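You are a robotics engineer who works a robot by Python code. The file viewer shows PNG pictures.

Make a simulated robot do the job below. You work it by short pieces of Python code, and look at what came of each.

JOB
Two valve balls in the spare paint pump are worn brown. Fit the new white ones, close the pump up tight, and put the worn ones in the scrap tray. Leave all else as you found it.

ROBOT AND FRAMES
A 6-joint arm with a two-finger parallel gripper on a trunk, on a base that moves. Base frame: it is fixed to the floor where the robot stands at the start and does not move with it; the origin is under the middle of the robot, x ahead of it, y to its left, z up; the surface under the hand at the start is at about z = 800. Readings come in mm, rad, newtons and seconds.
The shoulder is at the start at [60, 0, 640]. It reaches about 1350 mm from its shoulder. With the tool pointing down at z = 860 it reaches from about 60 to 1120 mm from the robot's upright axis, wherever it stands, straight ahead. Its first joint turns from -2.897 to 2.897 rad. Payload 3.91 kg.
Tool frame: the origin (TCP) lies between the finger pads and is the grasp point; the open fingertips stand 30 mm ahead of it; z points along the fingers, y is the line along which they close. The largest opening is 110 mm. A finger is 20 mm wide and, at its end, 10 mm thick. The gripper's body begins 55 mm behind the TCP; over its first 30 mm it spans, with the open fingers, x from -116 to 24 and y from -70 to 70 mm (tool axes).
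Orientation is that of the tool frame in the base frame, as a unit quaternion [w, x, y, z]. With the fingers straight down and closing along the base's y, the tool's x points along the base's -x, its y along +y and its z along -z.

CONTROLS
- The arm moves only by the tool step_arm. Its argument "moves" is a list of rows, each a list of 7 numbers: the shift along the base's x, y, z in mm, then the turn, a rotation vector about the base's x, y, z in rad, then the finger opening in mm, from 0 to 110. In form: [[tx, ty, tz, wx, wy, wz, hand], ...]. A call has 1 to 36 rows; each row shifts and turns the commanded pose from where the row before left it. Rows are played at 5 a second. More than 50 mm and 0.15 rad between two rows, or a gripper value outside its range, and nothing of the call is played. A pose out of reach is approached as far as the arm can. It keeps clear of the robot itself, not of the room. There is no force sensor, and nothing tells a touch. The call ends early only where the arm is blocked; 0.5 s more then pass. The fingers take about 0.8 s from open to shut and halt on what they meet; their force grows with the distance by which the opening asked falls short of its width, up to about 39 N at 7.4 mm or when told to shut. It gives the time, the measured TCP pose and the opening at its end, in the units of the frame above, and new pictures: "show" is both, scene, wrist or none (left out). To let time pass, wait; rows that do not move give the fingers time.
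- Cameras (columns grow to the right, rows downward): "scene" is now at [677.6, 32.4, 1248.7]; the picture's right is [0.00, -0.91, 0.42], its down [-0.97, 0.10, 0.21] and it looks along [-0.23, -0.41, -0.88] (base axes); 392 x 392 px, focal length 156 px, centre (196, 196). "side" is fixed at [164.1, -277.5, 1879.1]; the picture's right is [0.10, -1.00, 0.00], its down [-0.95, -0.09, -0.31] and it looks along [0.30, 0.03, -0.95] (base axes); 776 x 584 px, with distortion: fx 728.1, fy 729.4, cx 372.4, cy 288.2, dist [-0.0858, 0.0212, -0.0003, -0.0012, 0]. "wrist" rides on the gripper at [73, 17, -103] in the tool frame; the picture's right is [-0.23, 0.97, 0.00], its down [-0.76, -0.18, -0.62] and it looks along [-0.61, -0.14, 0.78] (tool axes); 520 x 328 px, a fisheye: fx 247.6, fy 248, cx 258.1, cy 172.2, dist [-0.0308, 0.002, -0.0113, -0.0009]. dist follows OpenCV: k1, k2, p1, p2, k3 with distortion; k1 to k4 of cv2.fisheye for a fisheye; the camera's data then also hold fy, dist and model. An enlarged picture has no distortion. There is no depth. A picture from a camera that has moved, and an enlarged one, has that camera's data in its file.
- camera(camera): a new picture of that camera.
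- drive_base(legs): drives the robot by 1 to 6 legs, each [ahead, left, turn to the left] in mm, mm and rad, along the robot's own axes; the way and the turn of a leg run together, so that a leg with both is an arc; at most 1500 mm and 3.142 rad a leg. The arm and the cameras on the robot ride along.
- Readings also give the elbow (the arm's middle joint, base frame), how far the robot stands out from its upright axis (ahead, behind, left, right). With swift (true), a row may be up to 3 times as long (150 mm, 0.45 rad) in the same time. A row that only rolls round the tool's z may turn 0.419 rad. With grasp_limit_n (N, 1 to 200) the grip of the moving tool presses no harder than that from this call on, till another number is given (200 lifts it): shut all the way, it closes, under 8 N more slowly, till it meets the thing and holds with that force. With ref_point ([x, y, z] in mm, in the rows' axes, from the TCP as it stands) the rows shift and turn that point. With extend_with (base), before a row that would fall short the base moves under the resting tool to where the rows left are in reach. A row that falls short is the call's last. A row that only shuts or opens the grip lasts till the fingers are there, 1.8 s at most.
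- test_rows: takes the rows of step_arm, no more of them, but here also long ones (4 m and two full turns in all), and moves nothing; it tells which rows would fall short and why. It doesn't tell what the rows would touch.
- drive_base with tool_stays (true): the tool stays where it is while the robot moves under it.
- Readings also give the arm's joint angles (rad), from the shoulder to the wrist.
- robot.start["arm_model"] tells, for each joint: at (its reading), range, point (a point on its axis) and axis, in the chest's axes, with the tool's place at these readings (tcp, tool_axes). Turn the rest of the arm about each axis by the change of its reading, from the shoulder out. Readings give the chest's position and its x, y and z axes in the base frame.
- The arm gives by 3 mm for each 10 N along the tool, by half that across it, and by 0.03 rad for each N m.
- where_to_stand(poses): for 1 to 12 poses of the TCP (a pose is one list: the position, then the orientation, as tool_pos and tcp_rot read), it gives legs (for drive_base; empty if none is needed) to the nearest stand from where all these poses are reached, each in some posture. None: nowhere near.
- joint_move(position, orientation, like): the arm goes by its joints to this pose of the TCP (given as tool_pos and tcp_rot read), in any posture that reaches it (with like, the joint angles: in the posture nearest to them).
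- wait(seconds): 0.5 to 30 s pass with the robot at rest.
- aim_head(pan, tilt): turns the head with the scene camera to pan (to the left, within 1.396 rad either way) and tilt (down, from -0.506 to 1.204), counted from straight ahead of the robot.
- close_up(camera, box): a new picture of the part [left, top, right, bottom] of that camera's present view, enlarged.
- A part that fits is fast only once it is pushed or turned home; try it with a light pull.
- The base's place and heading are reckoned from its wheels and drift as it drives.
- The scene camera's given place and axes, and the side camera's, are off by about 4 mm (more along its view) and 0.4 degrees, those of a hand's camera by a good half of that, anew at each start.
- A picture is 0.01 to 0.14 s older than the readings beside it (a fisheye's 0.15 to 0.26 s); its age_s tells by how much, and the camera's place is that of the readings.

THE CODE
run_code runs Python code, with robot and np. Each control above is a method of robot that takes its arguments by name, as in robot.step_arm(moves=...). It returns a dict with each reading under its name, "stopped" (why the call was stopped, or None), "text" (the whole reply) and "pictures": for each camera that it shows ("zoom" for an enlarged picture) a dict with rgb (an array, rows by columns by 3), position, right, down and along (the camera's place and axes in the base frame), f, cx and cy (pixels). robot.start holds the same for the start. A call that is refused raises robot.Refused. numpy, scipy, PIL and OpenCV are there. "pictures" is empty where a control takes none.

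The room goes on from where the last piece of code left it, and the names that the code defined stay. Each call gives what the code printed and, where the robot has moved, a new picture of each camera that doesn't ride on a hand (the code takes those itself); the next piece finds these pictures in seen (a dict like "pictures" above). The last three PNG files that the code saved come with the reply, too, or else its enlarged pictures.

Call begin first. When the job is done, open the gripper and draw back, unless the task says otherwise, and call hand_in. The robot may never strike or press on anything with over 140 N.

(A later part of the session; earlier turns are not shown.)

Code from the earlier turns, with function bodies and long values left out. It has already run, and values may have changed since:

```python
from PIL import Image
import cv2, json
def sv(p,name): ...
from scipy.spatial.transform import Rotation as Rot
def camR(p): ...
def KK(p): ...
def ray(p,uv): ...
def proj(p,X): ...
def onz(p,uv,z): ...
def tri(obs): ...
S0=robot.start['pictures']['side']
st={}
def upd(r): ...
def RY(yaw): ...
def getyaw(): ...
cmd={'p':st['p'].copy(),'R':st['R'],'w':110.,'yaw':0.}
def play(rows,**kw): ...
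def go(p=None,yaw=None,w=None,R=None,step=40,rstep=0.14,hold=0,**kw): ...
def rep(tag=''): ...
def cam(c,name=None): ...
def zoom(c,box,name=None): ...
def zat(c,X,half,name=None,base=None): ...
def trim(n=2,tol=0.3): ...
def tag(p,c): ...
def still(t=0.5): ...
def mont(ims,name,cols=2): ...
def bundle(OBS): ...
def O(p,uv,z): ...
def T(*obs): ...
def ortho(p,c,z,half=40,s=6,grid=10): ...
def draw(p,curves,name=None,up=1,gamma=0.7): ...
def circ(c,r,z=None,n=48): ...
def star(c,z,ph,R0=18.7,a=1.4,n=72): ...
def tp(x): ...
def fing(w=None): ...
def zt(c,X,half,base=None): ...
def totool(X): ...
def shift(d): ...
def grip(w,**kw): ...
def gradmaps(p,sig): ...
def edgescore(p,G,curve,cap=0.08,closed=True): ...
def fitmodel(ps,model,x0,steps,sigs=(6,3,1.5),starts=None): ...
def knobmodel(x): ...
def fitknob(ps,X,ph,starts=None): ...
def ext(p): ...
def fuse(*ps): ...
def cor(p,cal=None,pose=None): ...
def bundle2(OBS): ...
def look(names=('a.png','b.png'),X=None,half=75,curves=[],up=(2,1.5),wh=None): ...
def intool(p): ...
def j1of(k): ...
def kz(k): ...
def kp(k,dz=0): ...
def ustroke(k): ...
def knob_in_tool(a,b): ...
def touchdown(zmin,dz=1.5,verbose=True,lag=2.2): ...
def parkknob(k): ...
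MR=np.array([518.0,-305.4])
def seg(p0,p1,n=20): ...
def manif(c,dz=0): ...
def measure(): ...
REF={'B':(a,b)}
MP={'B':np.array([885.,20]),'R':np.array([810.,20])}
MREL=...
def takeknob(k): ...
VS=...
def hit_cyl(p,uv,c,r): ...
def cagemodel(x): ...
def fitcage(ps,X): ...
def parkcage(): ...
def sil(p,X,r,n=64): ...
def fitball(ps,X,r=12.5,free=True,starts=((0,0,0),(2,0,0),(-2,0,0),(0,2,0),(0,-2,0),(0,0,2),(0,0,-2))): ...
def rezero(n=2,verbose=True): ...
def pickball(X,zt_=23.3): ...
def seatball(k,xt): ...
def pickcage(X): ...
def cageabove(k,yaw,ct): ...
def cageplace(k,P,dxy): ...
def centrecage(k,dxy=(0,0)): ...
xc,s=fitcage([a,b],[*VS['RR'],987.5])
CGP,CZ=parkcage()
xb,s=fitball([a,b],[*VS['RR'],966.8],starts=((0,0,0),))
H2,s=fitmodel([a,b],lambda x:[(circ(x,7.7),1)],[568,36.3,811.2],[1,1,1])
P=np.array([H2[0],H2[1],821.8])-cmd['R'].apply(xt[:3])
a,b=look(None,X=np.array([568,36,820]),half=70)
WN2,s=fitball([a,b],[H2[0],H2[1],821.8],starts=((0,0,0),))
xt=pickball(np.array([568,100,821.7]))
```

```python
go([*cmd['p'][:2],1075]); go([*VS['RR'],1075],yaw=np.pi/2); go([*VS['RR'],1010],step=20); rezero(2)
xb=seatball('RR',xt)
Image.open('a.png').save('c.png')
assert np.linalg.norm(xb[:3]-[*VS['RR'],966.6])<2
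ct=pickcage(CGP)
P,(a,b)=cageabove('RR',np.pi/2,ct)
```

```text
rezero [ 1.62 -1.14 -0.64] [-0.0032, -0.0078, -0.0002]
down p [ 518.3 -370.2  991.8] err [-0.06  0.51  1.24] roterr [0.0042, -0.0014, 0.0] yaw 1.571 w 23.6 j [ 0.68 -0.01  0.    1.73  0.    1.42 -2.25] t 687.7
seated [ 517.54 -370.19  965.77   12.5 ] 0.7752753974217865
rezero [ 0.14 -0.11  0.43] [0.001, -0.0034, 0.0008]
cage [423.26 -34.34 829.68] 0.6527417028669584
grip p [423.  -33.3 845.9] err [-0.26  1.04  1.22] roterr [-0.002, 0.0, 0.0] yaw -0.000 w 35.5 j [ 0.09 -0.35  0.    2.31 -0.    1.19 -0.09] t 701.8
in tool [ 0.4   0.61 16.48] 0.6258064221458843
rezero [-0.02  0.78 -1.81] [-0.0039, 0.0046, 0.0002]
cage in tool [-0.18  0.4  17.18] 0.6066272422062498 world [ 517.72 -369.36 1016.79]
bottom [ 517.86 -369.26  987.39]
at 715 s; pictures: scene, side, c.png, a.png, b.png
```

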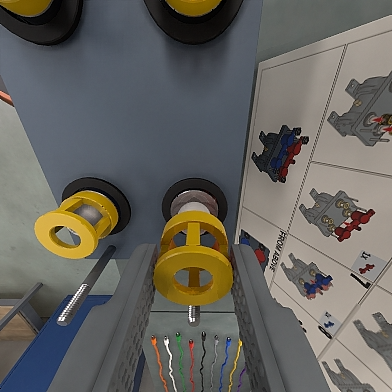

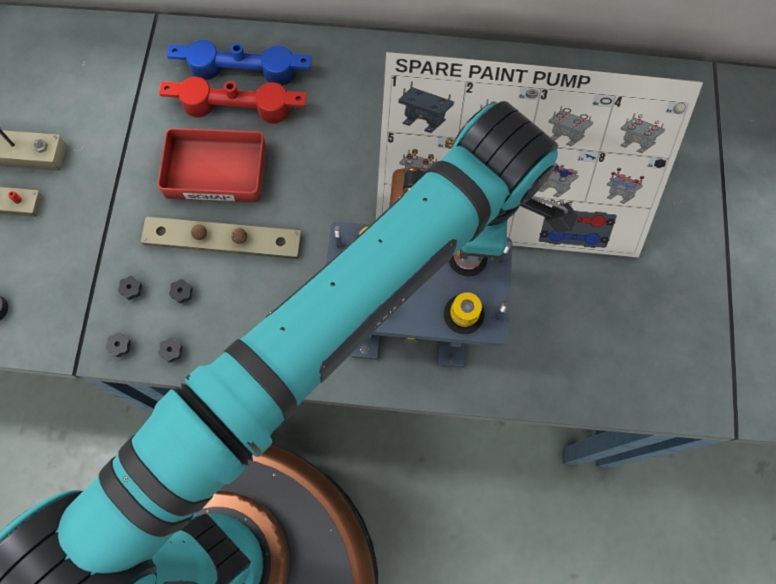

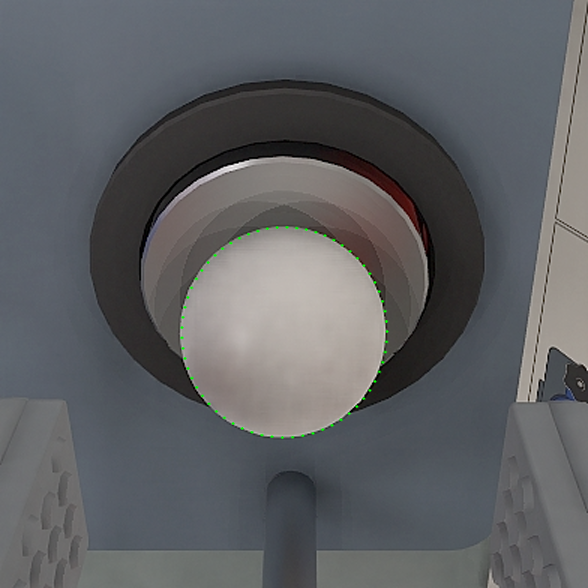

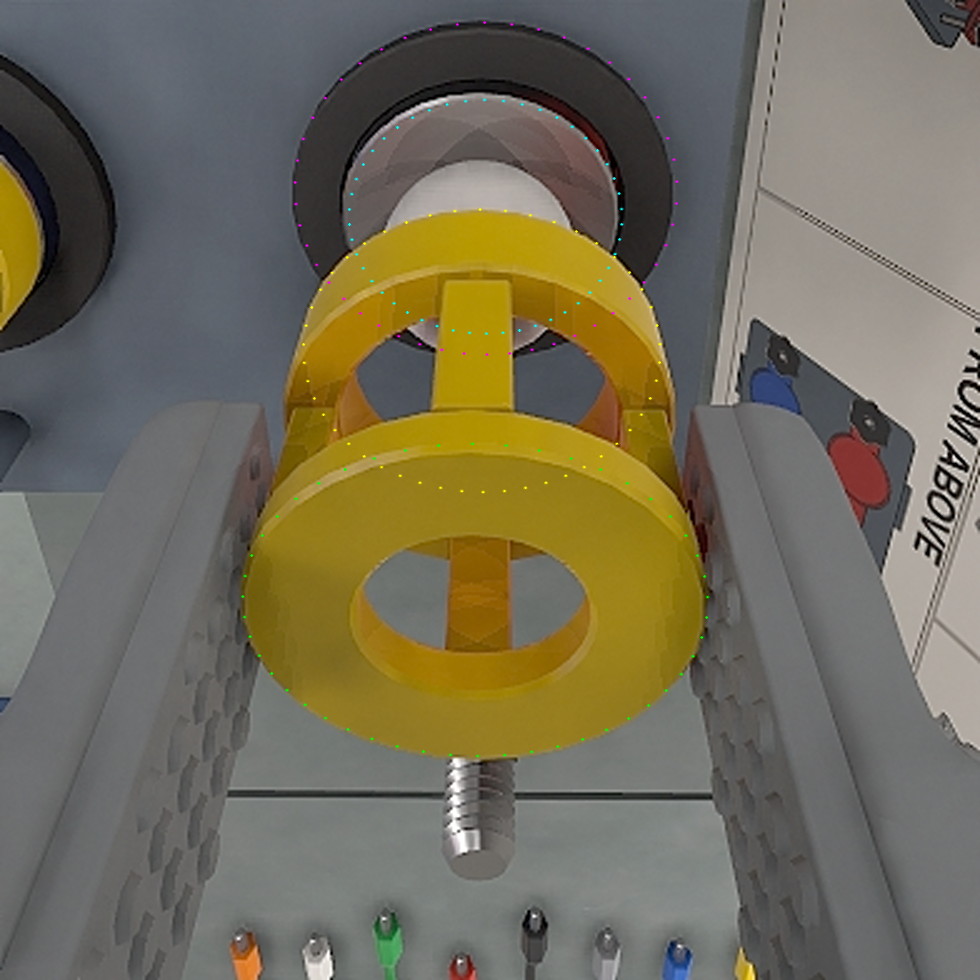

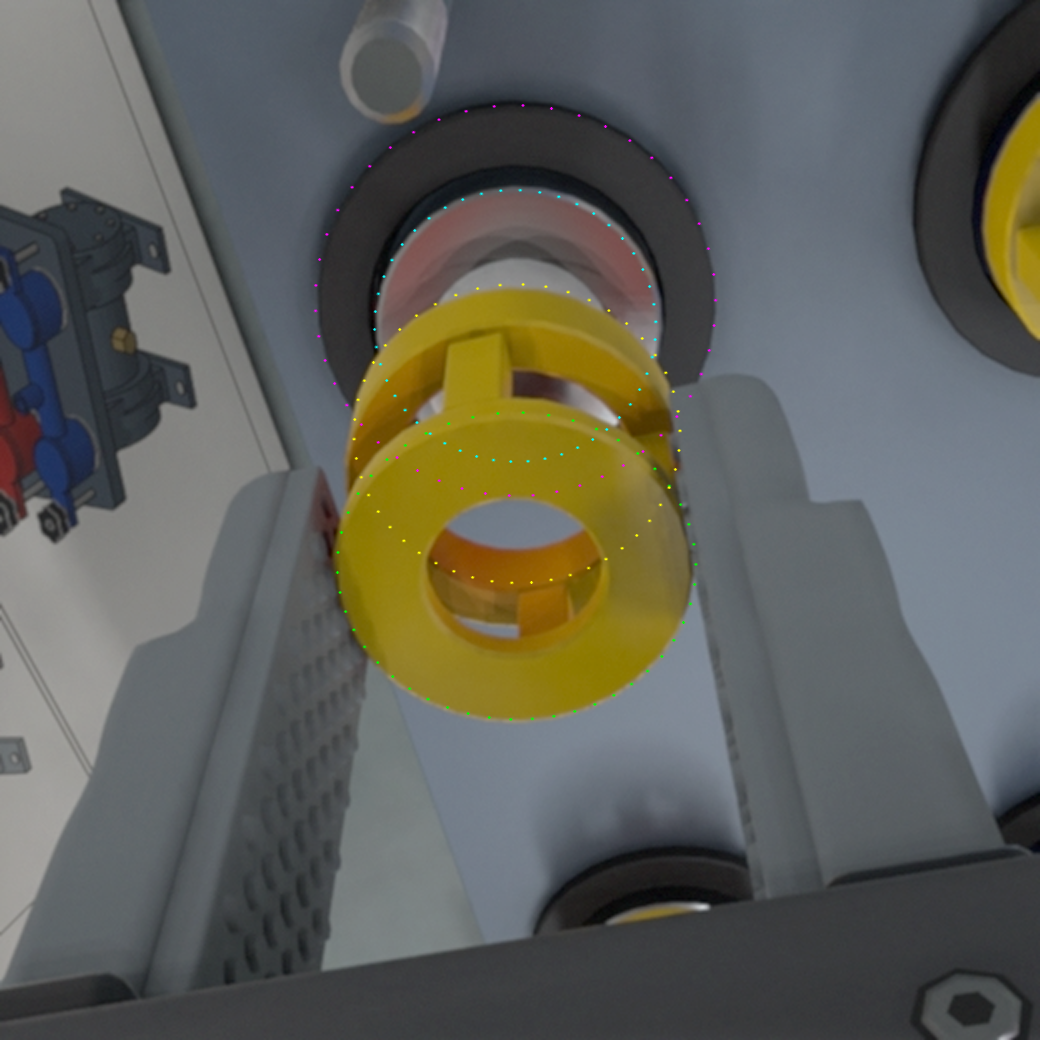

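```python
cageplace('RR',P,[0,-0.9])
```

```text
bottom [ 517.13 -371.33  962.86] seat [ 517.58 -370.04] 0.5503027743159148
contact [(np.float64(1006.5), np.float64(1006.1)), (np.float64(1005.3), np.float64(1005.4)), (np.float64(1004.1), np.float64(1003.3)), (np.float64(1002.9), np.float64(1003.7)), (np.float64(1001.7), np.float64(1003.7))]
down p [ 518.8 -368.8 1003.7] err [-0.47  0.99  2.02] roterr [0.0, 0.0, 0.0] yaw 1.571 w 35.5 j [ 0.68 -0.01  0.    1.71  0.    1.44 -2.25] t 721.2
cage set [ 517.98 -369.53  986.  ] 0.6155642180509298
at 724 s; pictures: scene, side, c.png, a.png, b.png
```

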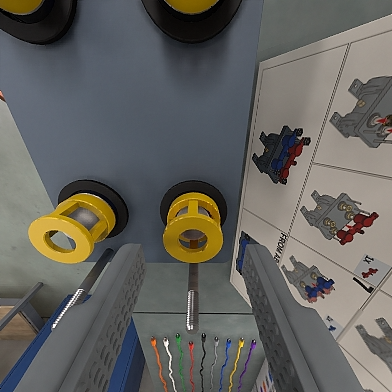

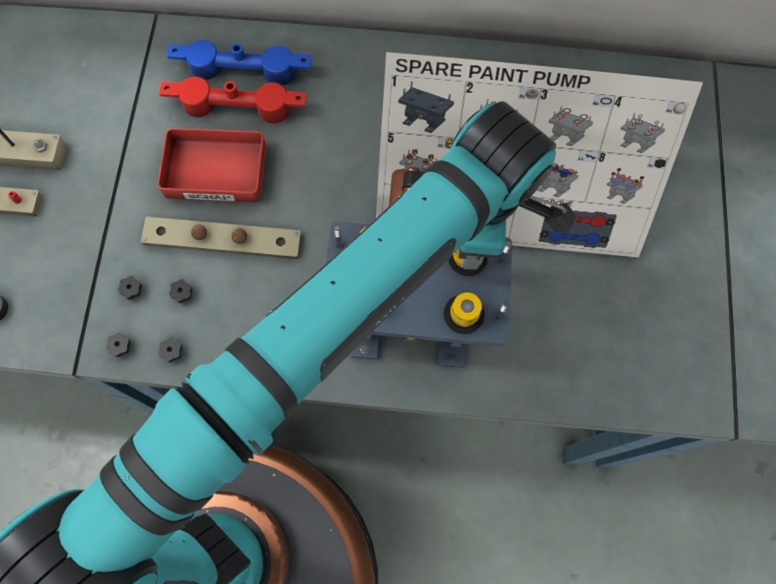

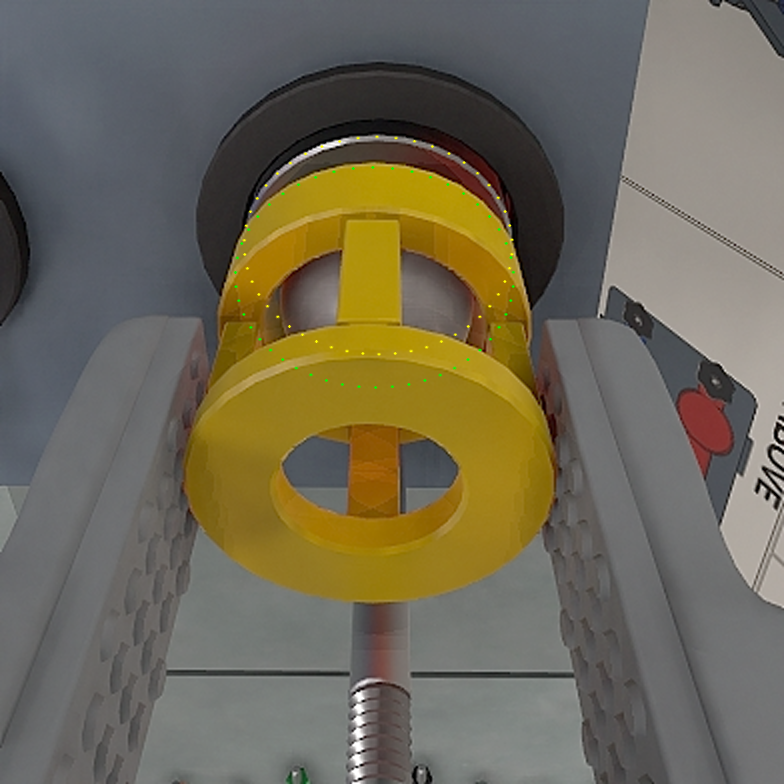

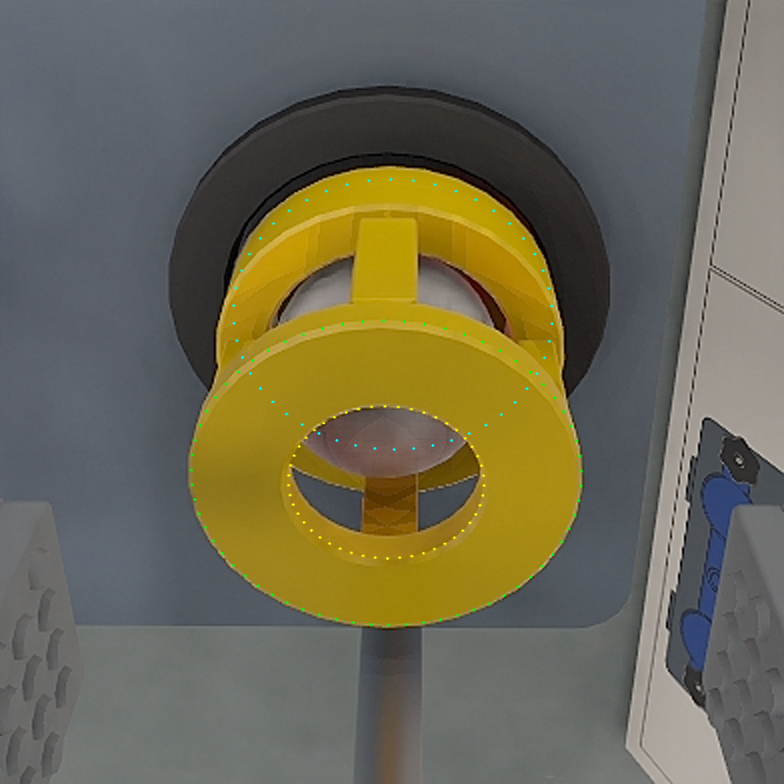

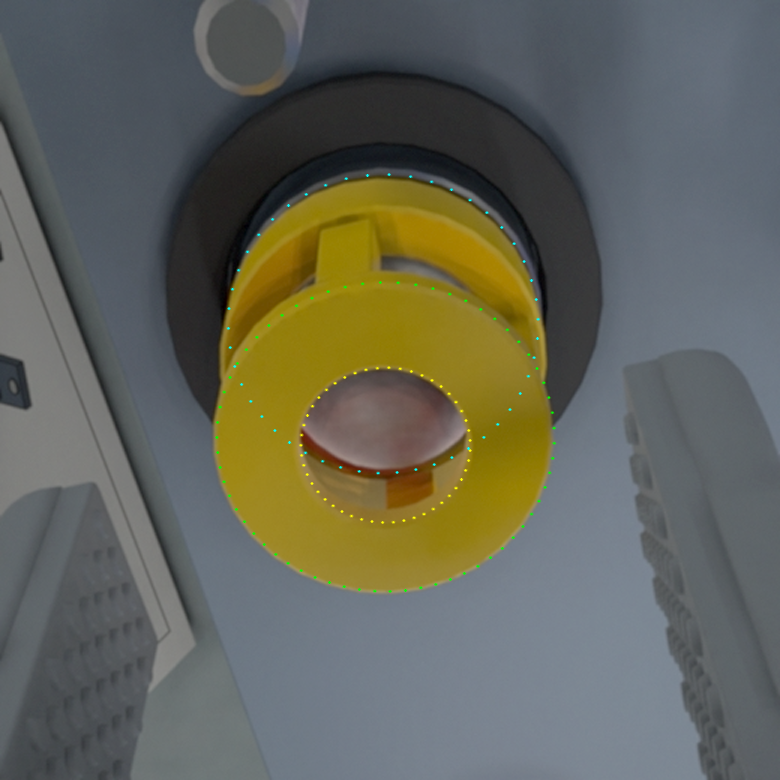

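```python
k='RR'
go([*VS[k],1012],w=48,step=8); rezero(2)
go([517.8,-369.5,1002.3],step=5,hold=1); grip(0,grasp_limit_n=10); still(); rep('grip')
go(cmd['p']+[0,0,1.5],hold=1); go(cmd['p']+[0,-1.0,0],hold=1); go(cmd['p']+[0,0,-1.8],hold=2); rep()
grip(48); go(cmd['p']+[0,0,28],step=8)
a,b=look(None,X=np.array([*VS[k],975]),half=60); xc,s=fitcage([a,b],[*VS[k],987.2]); print('cage set',xc,s)
cv=[c for c,w in cagemodel(xc)]
draw(a,cv,'a.png',up=2); draw(b,cv,'b.png',up=1.5);
```

```text
rezero [-0.27 -1.58  0.46] [-0.0006, -0.0036, -0.0015]
grip p [ 518.5 -369.4 1003.1] err [0.7 0.1 0.8] roterr [-0.0042, -0.0014, 0.0] yaw 1.571 w 35.4 j [ 0.68 -0.02  0.    1.72 -0.    1.44 -2.25] t 732.2
 p [ 518.1 -370.7 1002.2] err [ 0.3 -0.2  0.2] roterr [-0.0042, -0.0014, 0.0] yaw 1.571 w 35.4 j [ 0.68 -0.02  0.    1.71 -0.    1.44 -2.25] t 733.9
cage set [ 518.28 -370.59  986.46] 0.6210514223491855
at 736 s; pictures: scene, side, a.png, b.png
```

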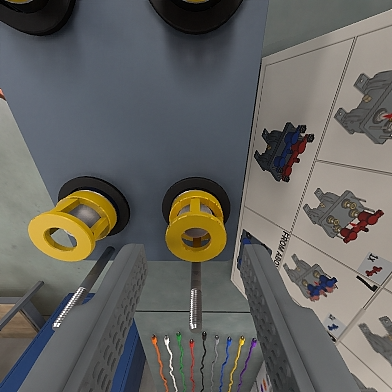

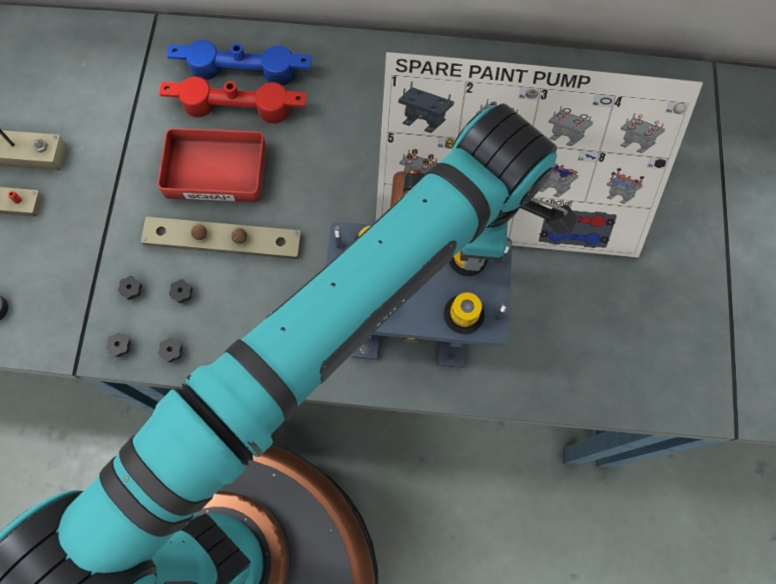

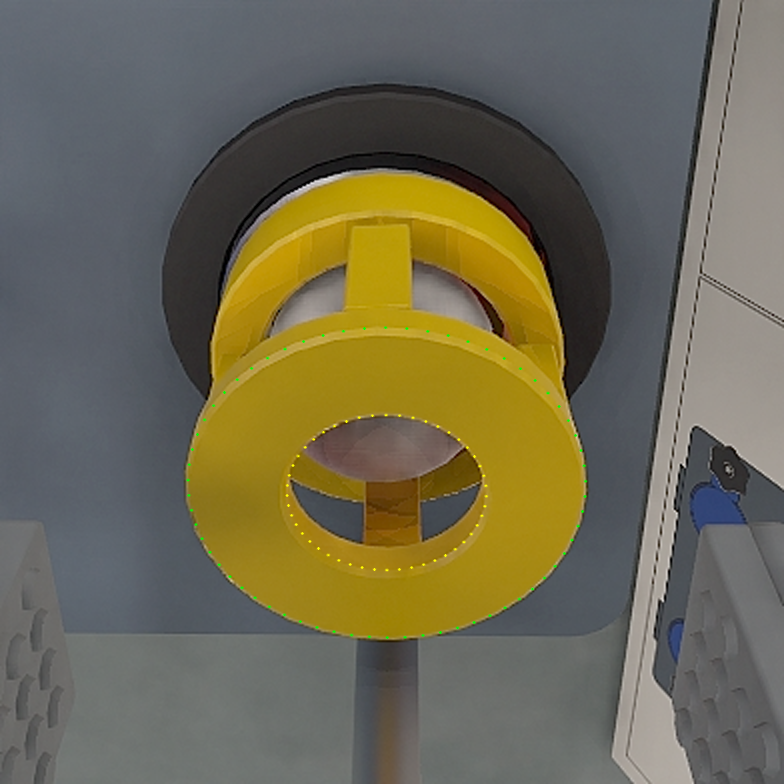

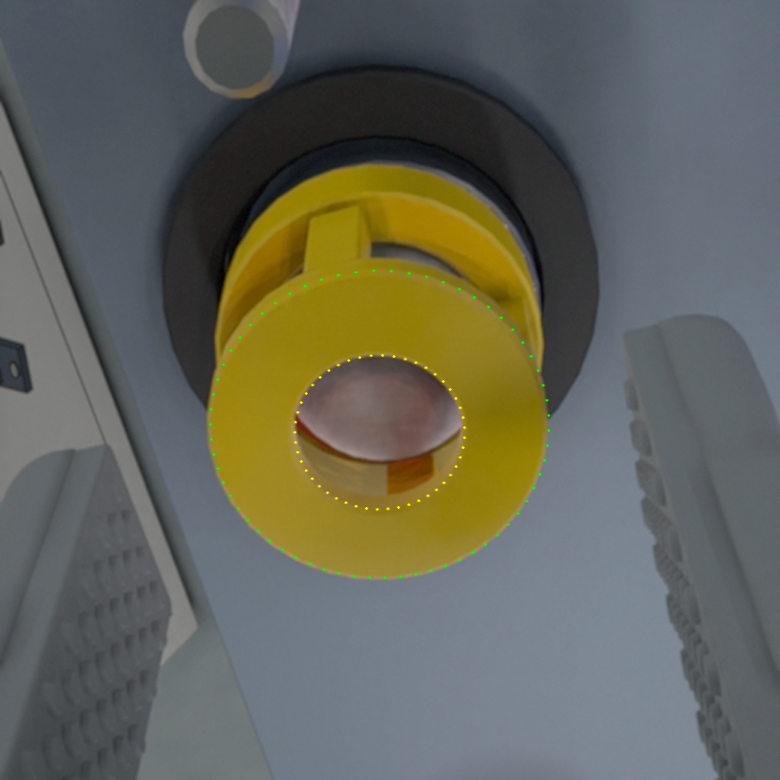

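```python
go([*VS['RR'],1080]); go([478,-305.4,1080],yaw=0,w=110,hold=2); still()
b0_=cam('scene'); bw_=cam('wrist')
ims=[draw(zt('scene',[*VS[k],970],38,b0_),[]) for k in ('RL','RR','BL','BR')]; mont(ims,'c.png')
go([518,20,1080],yaw=np.pi/2,w=46); go([*MP['R'],1000]); go([*MP['R'],897],step=25); rezero(2)
def mmodel(x):
    c=np.array(x[:2]); u=np.array([-np.sin(x[3]/65),np.cos(x[3]/65)])
    return [(circ([*(c+65*u),x[2]-19.8],25.9,n=64),0.35),(circ([*(c-65*u),x[2]-19.8],25.9,n=64),0.35),(circ([*c,x[2]],9.7),0.15),(circ([*c,x[2]],6),0.15)]
def fitman(ps,X): return fitmodel(ps,mmodel,[*X,0],[1,1,1,1],sigs=(4,2,1.2))
a,b=look(None,X=tp([0,0,55]),half=150,wh=140); xm,s=fitman([a,b],[*MREL['R'][0][:2],860.7]); print(xm,s)
draw(a,[c for c,w in mmodel(xm)],'a.png',up=2.5); draw(b,[c for c,w in mmodel(xm)],'b.png',up=2);
```

```text
rezero [0.44 1.81 0.85] [0.0053, 0.0037, 0.0029]
[809.    19.22 861.38  -0.03] 0.5570611396683531
at 756 s; pictures: scene, side, c.png, a.png, b.png
```

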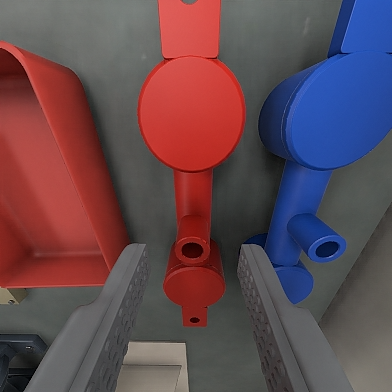

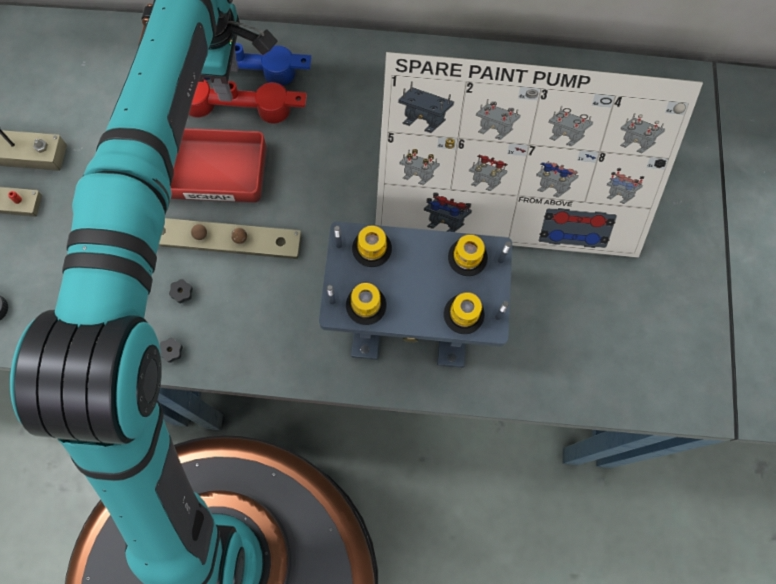

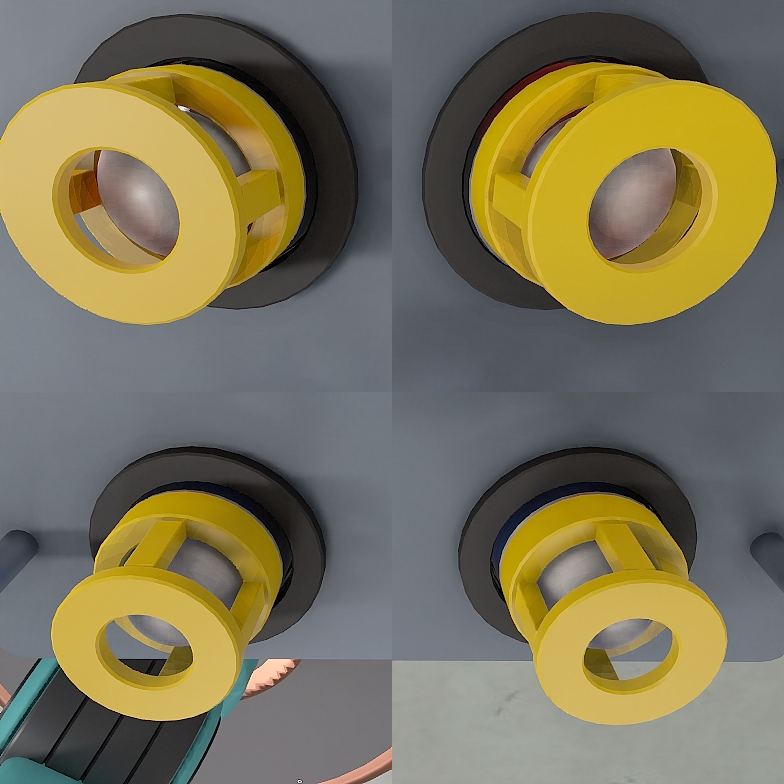

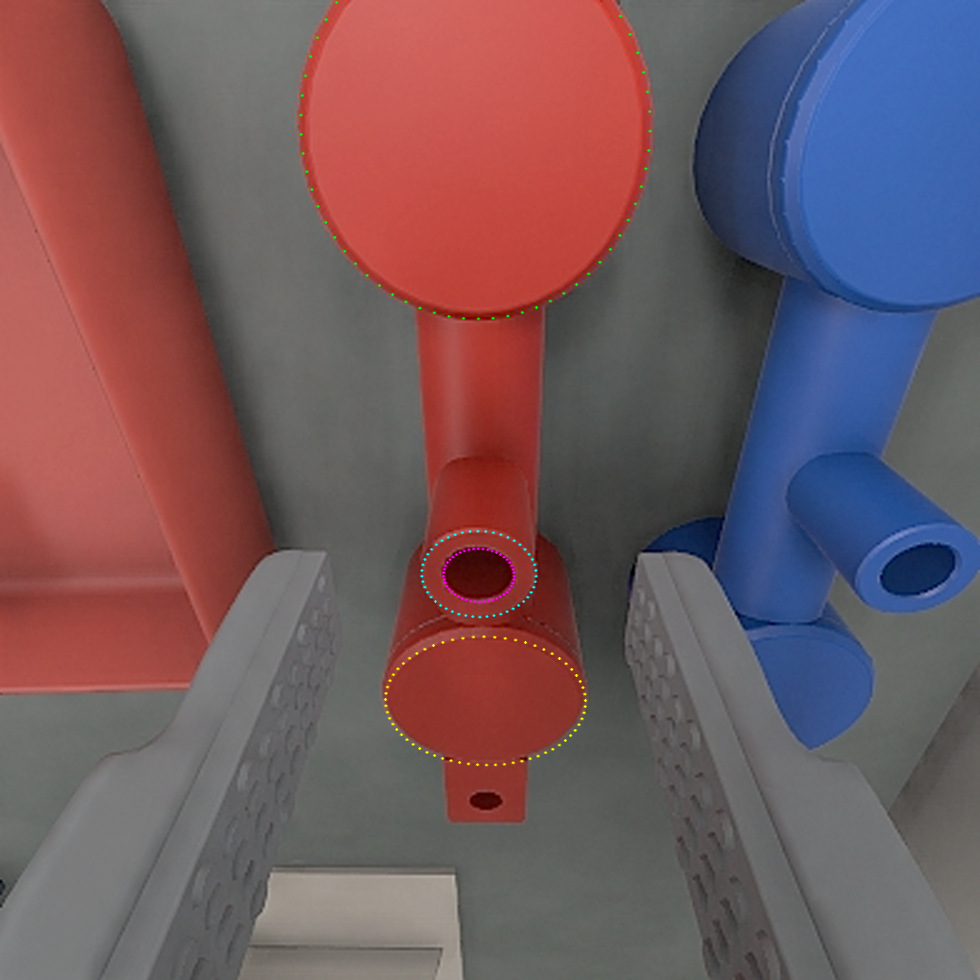

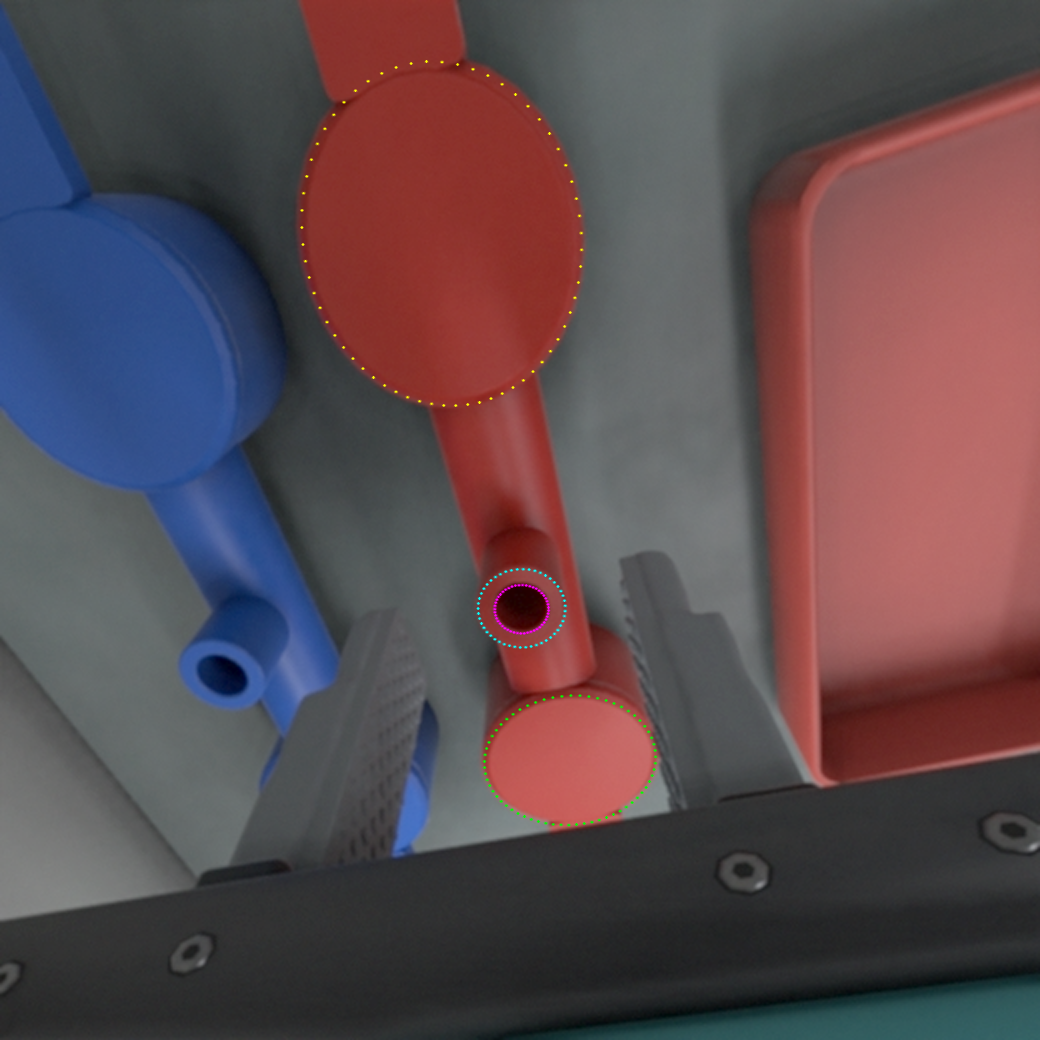

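```python
def man6(x):  # tool frame: centre of port top (x,y,z), small rotations (scaled by 65)
    R=Rot.from_rotvec(np.array(x[3:6])/65); c=np.array(x[:3])
    f=lambda P: R.apply(P)+c
    return f
def man6model(x):
    f=man6(x); return [(f(circ([-65,0,19.8],25.9,n=96)),0.35),(f(circ([65,0,19.8],25.9,n=96)),0.35),(f(circ([0,0,0],9.7)),0.15),(f(circ([0,0,0],6)),0.15)]
def inhand(ab,x0=(0,0,-12,0,0,0)):
    x,s=fitmodel([intool(p) for p in ab],man6model,x0,[1,1,1,1,1,1],sigs=(2.5,1.5,1.0)); 
    x,s=fitmodel([intool(p) for p in ab],man6model,x,[.4]*6,sigs=(1.3,1.0,1.0))
    f=man6(x); print('inhand',x,'%.3f'%s,'ears',f([-110,0,24]),f([110,0,24]),'dome bottoms',f([-65,0,61]),f([65,0,61])); return x
def pickman(k,xm):
    go([xm[0],xm[1],xm[2]-12.3],step=10,hold=1); grip(0,grasp_limit_n=200); still(); rep('grip')
    go(cmd['p']+[0,0,30],step=6,hold=1); rep()
    return measure()
ab=pickman('R',(xm[:3]+[809.6,19.6,861])/2)
xr=inhand(REF['R']); xr0=inhand(REF['R0']); xn=inhand(ab)
def blend(p,q,name,up=2):
    g=lambda im: cv2.cvtColor(im,cv2.COLOR_RGB2GRAY)
    A=p['rgb'].astype(float);B=q['rgb'].astype(float)
    im=np.clip(128+2*(A-B),0,255).astype(np.uint8); Image.fromarray(cv2.resize(im,None,fx=up,fy=up,interpolation=cv2.INTER_CUBIC)).save(name)
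blend(ab[0],REF['R'][0],'a.png'); blend(ab[1],REF['R'][1],'b.png')
draw(intool(ab[1]),[c for c,w in man6model(xn)],'c.png',up=2);
```

```text
grip p [809.9  20.  849.7] err [0.6  0.59 0.81] roterr [0.0042, 0.0014, -0.0028] yaw 1.568 w 25.2 j [-0.03  0.29  0.    1.62  0.    1.23 -1.54] t 758.2
 p [809.2  19.5 879.4] err [-0.1   0.09  0.51] roterr [0.0042, 0.0014, -0.0028] yaw 1.568 w 25.2 j [-0.03  0.28  0.    1.58  0.    1.28 -1.54] t 759.6
inhand [  0.7    0.43 -12.34  -0.17   0.49   0.32] 0.419 ears [-109.12   -0.05   12.49] [110.87   1.04  10.83] dome bottoms [-63.84   0.27  49.15] [66.15  0.91 48.16]
inhand [  0.67   0.43 -12.32  -0.16   0.52   0.29] 0.416 ears [-109.14   -0.     12.55] [110.85   0.97  10.8 ] dome bottoms [-63.85   0.29  49.2 ] [66.15  0.86 48.16]
inhand [  1.18   0.28 -11.4    0.33   0.22  -0.05] 0.440 ears [-108.74    0.25   12.97] [111.26   0.07  12.23] dome bottoms [-63.61   0.02  49.82] [66.39 -0.08 49.38]
at 760 s; pictures: scene, side, a.png, b.png, c.png
```

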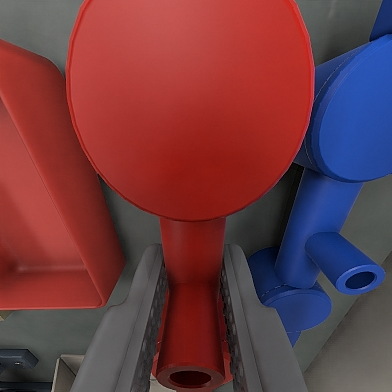

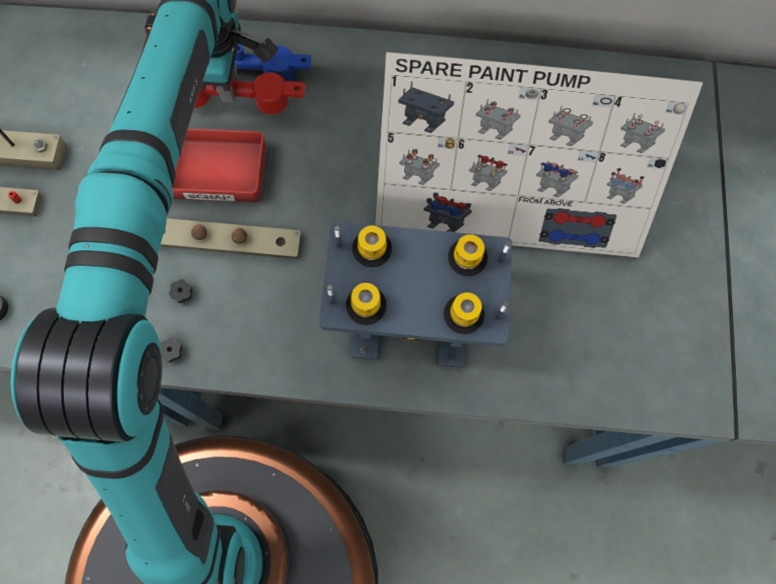

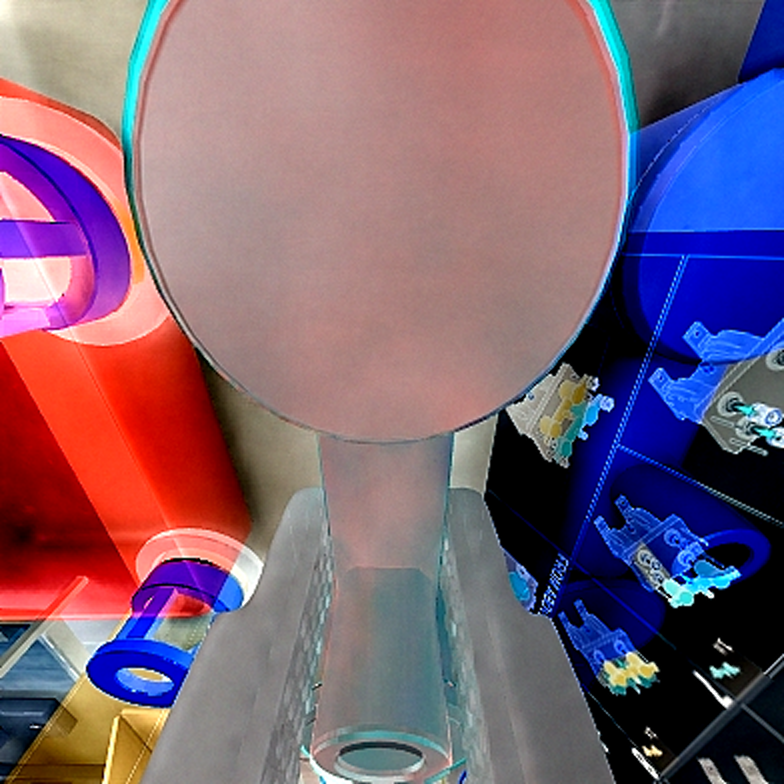

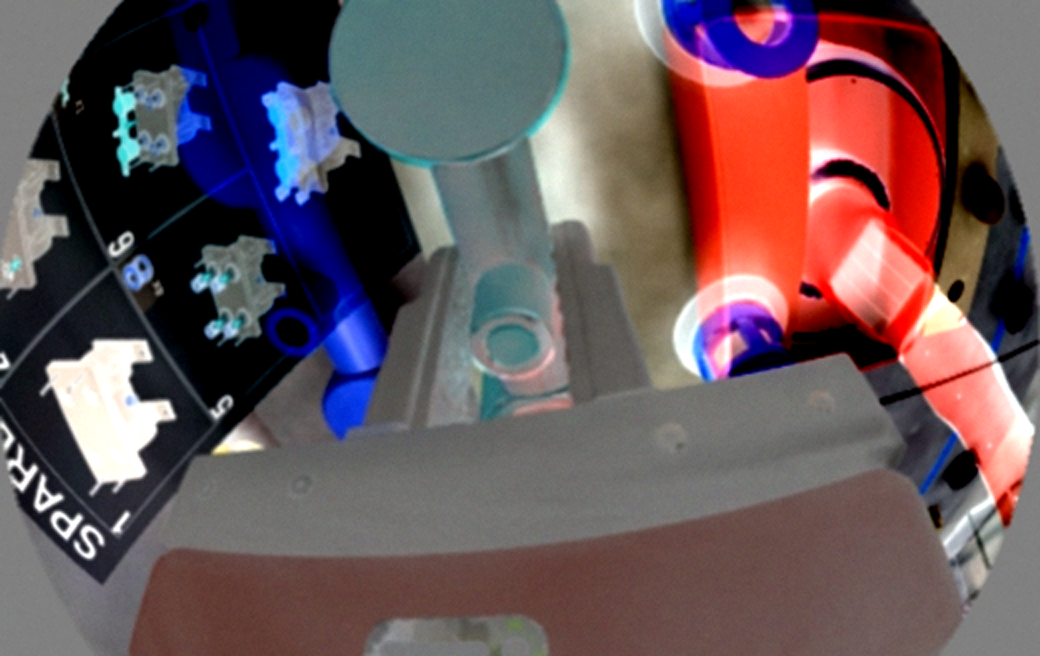

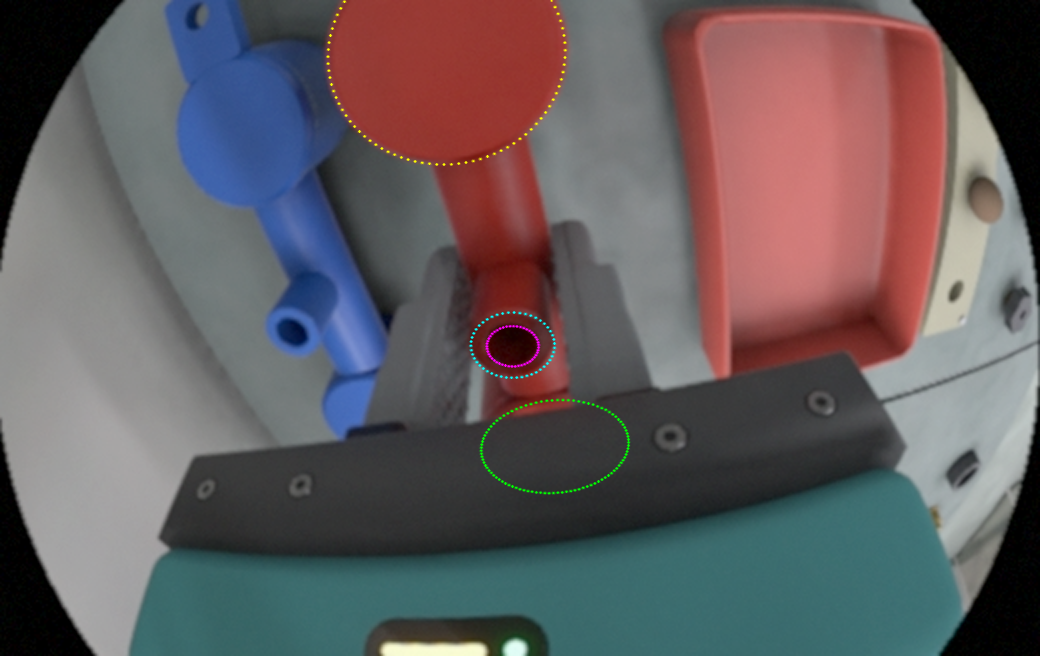

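```python
def manabove(k,xn,M):
    c=man6(xn)([0,0,35]); P=np.array([M[0],M[1],1014.8-35])-cmd['R'].apply(c); print('target',P)
    go([*cmd['p'][:2],1000],step=20); go([M[0],20,1110],step=30); go([P[0],P[1],1110],step=30); go(P+[0,0,43],step=12); rezero(3)
    ab=measure(); x=inhand(ab,xn); t,R=ab[0]['pose']; f=man6(x)
    print('ears world',t+R.apply(f([-110,0,24])),t+R.apply(f([110,0,24])))
    return P,ab
P,ab=manabove('R',xn,MR)
u=proj(S0,[518,-395,1010]); sv(zoom('side',[u[0]-65,u[1]-49,u[0]+65,u[1]+49]),'a.png')
```

```text
target [ 518.1 -304.1 1003.4]
rezero [-0.33 -1.06 -0.56] [-0.0048, -0.0018, 0.0017]
inhand [  1.26   0.19 -11.29   0.24   0.36   0.03] 0.437 ears [-108.6     0.05   13.32] [111.39   0.15  12.09] dome bottoms [-63.4   -0.07  50.07] [66.6  -0.01 49.34]
ears world [ 517.83 -195.43 1032.73] [ 517.38 -415.43 1032.86]
at 775 s; pictures: scene, side, a.png
```

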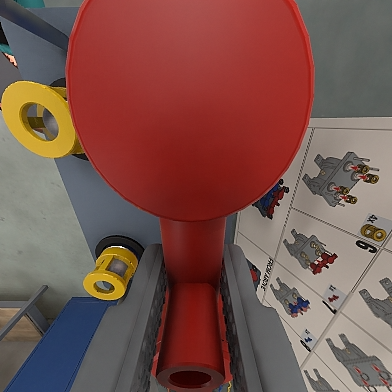

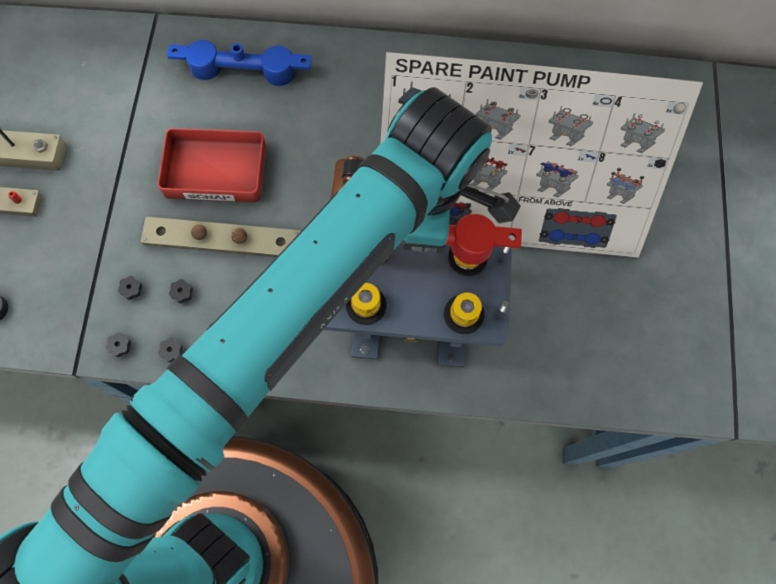

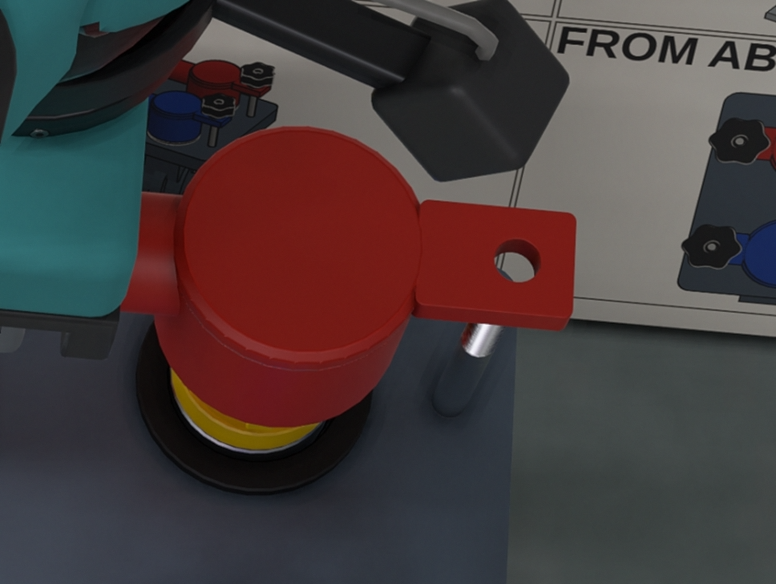

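```python
def lower(zend,dz=2.5,lag=3.0):
    while cmd['p'][2]>zend+1e-6:
        d=min(dz,cmd['p'][2]-zend); r=go(cmd['p']-[0,0,d],hold=1); e=st['p']-cmd['p']
        print('%.1f'%cmd['p'][2],e,np.round((st['R']*cmd['R'].inv()).as_rotvec(),3).tolist())
        if r['stopped'] or e[2]>lag: return False
    return True
go(cmd['p']+[0.2,0,0]); ok=lower(P[2]+17); print(ok)
ab=measure(); x=inhand(ab,xn)
sv(zoom('side',[u[0]-65,u[1]-49,u[0]+65,u[1]+49]),'a.png')
```

```text
1043.9 [0.5 0.4 0.3] [0.006, 0.003, -0.003]
1041.4 [ 0.2  0.1 -0.1] [0.006, 0.003, -0.003]
1038.9 [-0.4 -0.8  0.4] [0.006, 0.003, -0.003]
1036.4 [ 0.5 -2.  -1. ] [0.006, 0.003, -0.003]
1033.9 [-0.6 -2.2 -1. ] [0.006, 0.003, -0.003]
1031.4 [-0.2 -1.2 -0.8] [0.006, 0.003, -0.003]
1028.9 [ 0.2 -0.7 -0.3] [0.006, 0.003, -0.003]
1026.4 [-1.9 -0.4  0.1] [0.006, 0.003, -0.003]
1023.9 [-0.4  0.8  0.9] [0.006, 0.003, -0.003]
1021.4 [-0.   0.8 -0.6] [0.004, 0.001, -0.003]
1020.4 [ 0.3  0.8 -0.1] [0.006, 0.003, -0.003]
True
inhand [  1.17   0.56 -11.39   0.49   0.24   0.06] 0.435 ears [-108.74    0.28   13.02] [111.26   0.49  12.2 ] dome bottoms [-63.61   0.05  49.85] [66.39  0.17 49.37]
at 783 s; pictures: scene, side, a.png
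```

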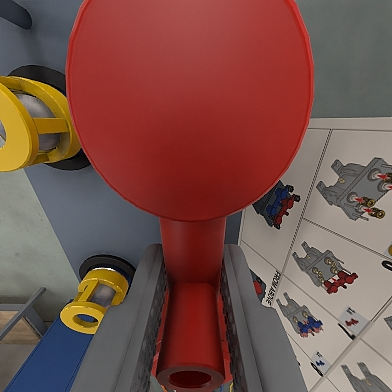

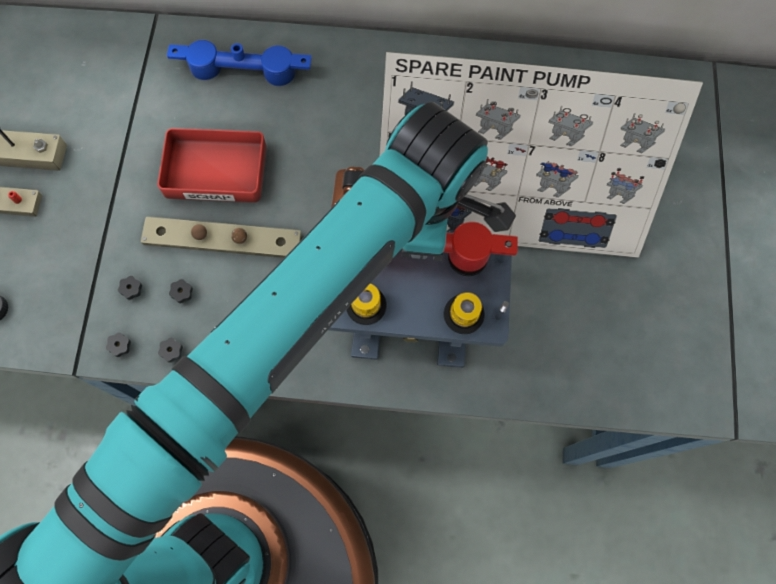

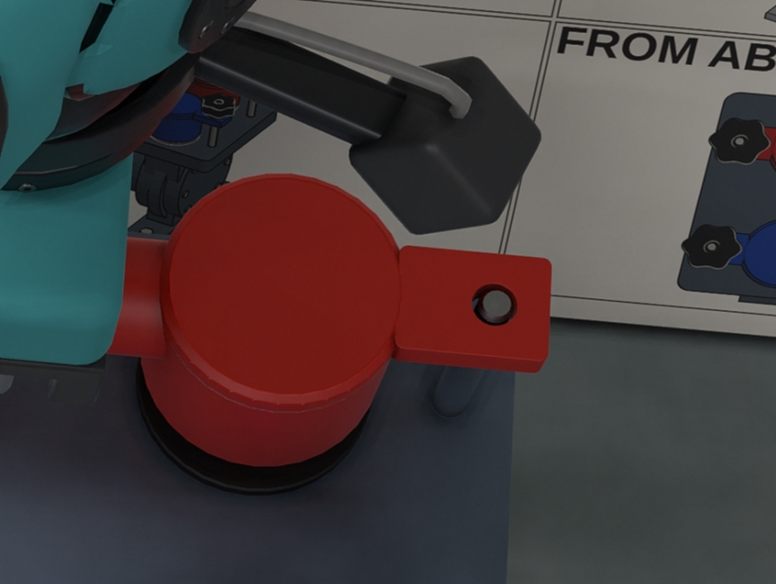

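```python
ok=lower(P[2]-4,dz=2,lag=2.6); print(ok); rep()
ab=measure(); x=inhand(ab,xn); t,R=ab[0]['pose']; print('port top world',t+R.apply(x[:3]))
zc=st['p'][2]
def manrelease(M,zc):
    go([*cmd['p'][:2],zc-0.3],hold=1); grip(46); go([*cmd['p'][:2],1052],step=10)
    a,b=look(None,X=tp([0,0,55]),half=150,wh=140); xm,s=fitman([a,b],[*M,1014.8]); print('set',xm,s)
    draw(a,[c for c,w in mmodel(xm)],'a.png',up=2); draw(b,[c for c,w in mmodel(xm)],'b.png',up=1.5)
if abs(zc-P[2])<2: manrelease(MR,zc)
```

```text
1018.4 [-0.  -0.6 -0.7] [0.006, 0.003, -0.003]
1016.4 [ 0.1 -1.  -0.5] [0.006, 0.003, -0.003]
1014.4 [ 0.6 -0.2  0.1] [0.006, 0.003, -0.003]
1012.4 [ 0.1  0.8 -0.4] [0.006, 0.003, -0.003]
1010.4 [-0.2 -1.2 -1.2] [0.006, 0.003, -0.003]
1008.4 [ 0.1  0.  -0.3] [0.006, 0.003, -0.003]
1006.4 [-0.9 -1.   0.5] [0.006, 0.003, -0.003]
1004.4 [ 0.4 -0.5 -0.8] [0.006, 0.003, -0.003]
1002.4 [ 0.3 -0.4  0.7] [0.004, 0.001, -0.003]
1000.4 [ 0.3 -0.2  2.7] [0.004, 0.001, -0.003]
False
 p [ 518.6 -304.3 1003.1] err [ 0.3 -0.2  2.7] roterr [0.0042, 0.0014, -0.0028] yaw 1.568 w 25.2 j [ 0.59 -0.08  0.    1.78  0.    1.44 -2.16] t 788.4
inhand [  1.16   0.49 -11.54   0.27   0.26   0.09] 0.431 ears [-108.74    0.24   12.9 ] [111.25   0.53  12.01] dome bottoms [-63.6    0.14  49.72] [66.4   0.32 49.19]
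port top world [ 517.81 -305.85 1014.65]
set [ 517.62 -305.27 1015.69   -0.27] 0.532492667696738
at 792 s; pictures: scene, side, a.png, b.png
```

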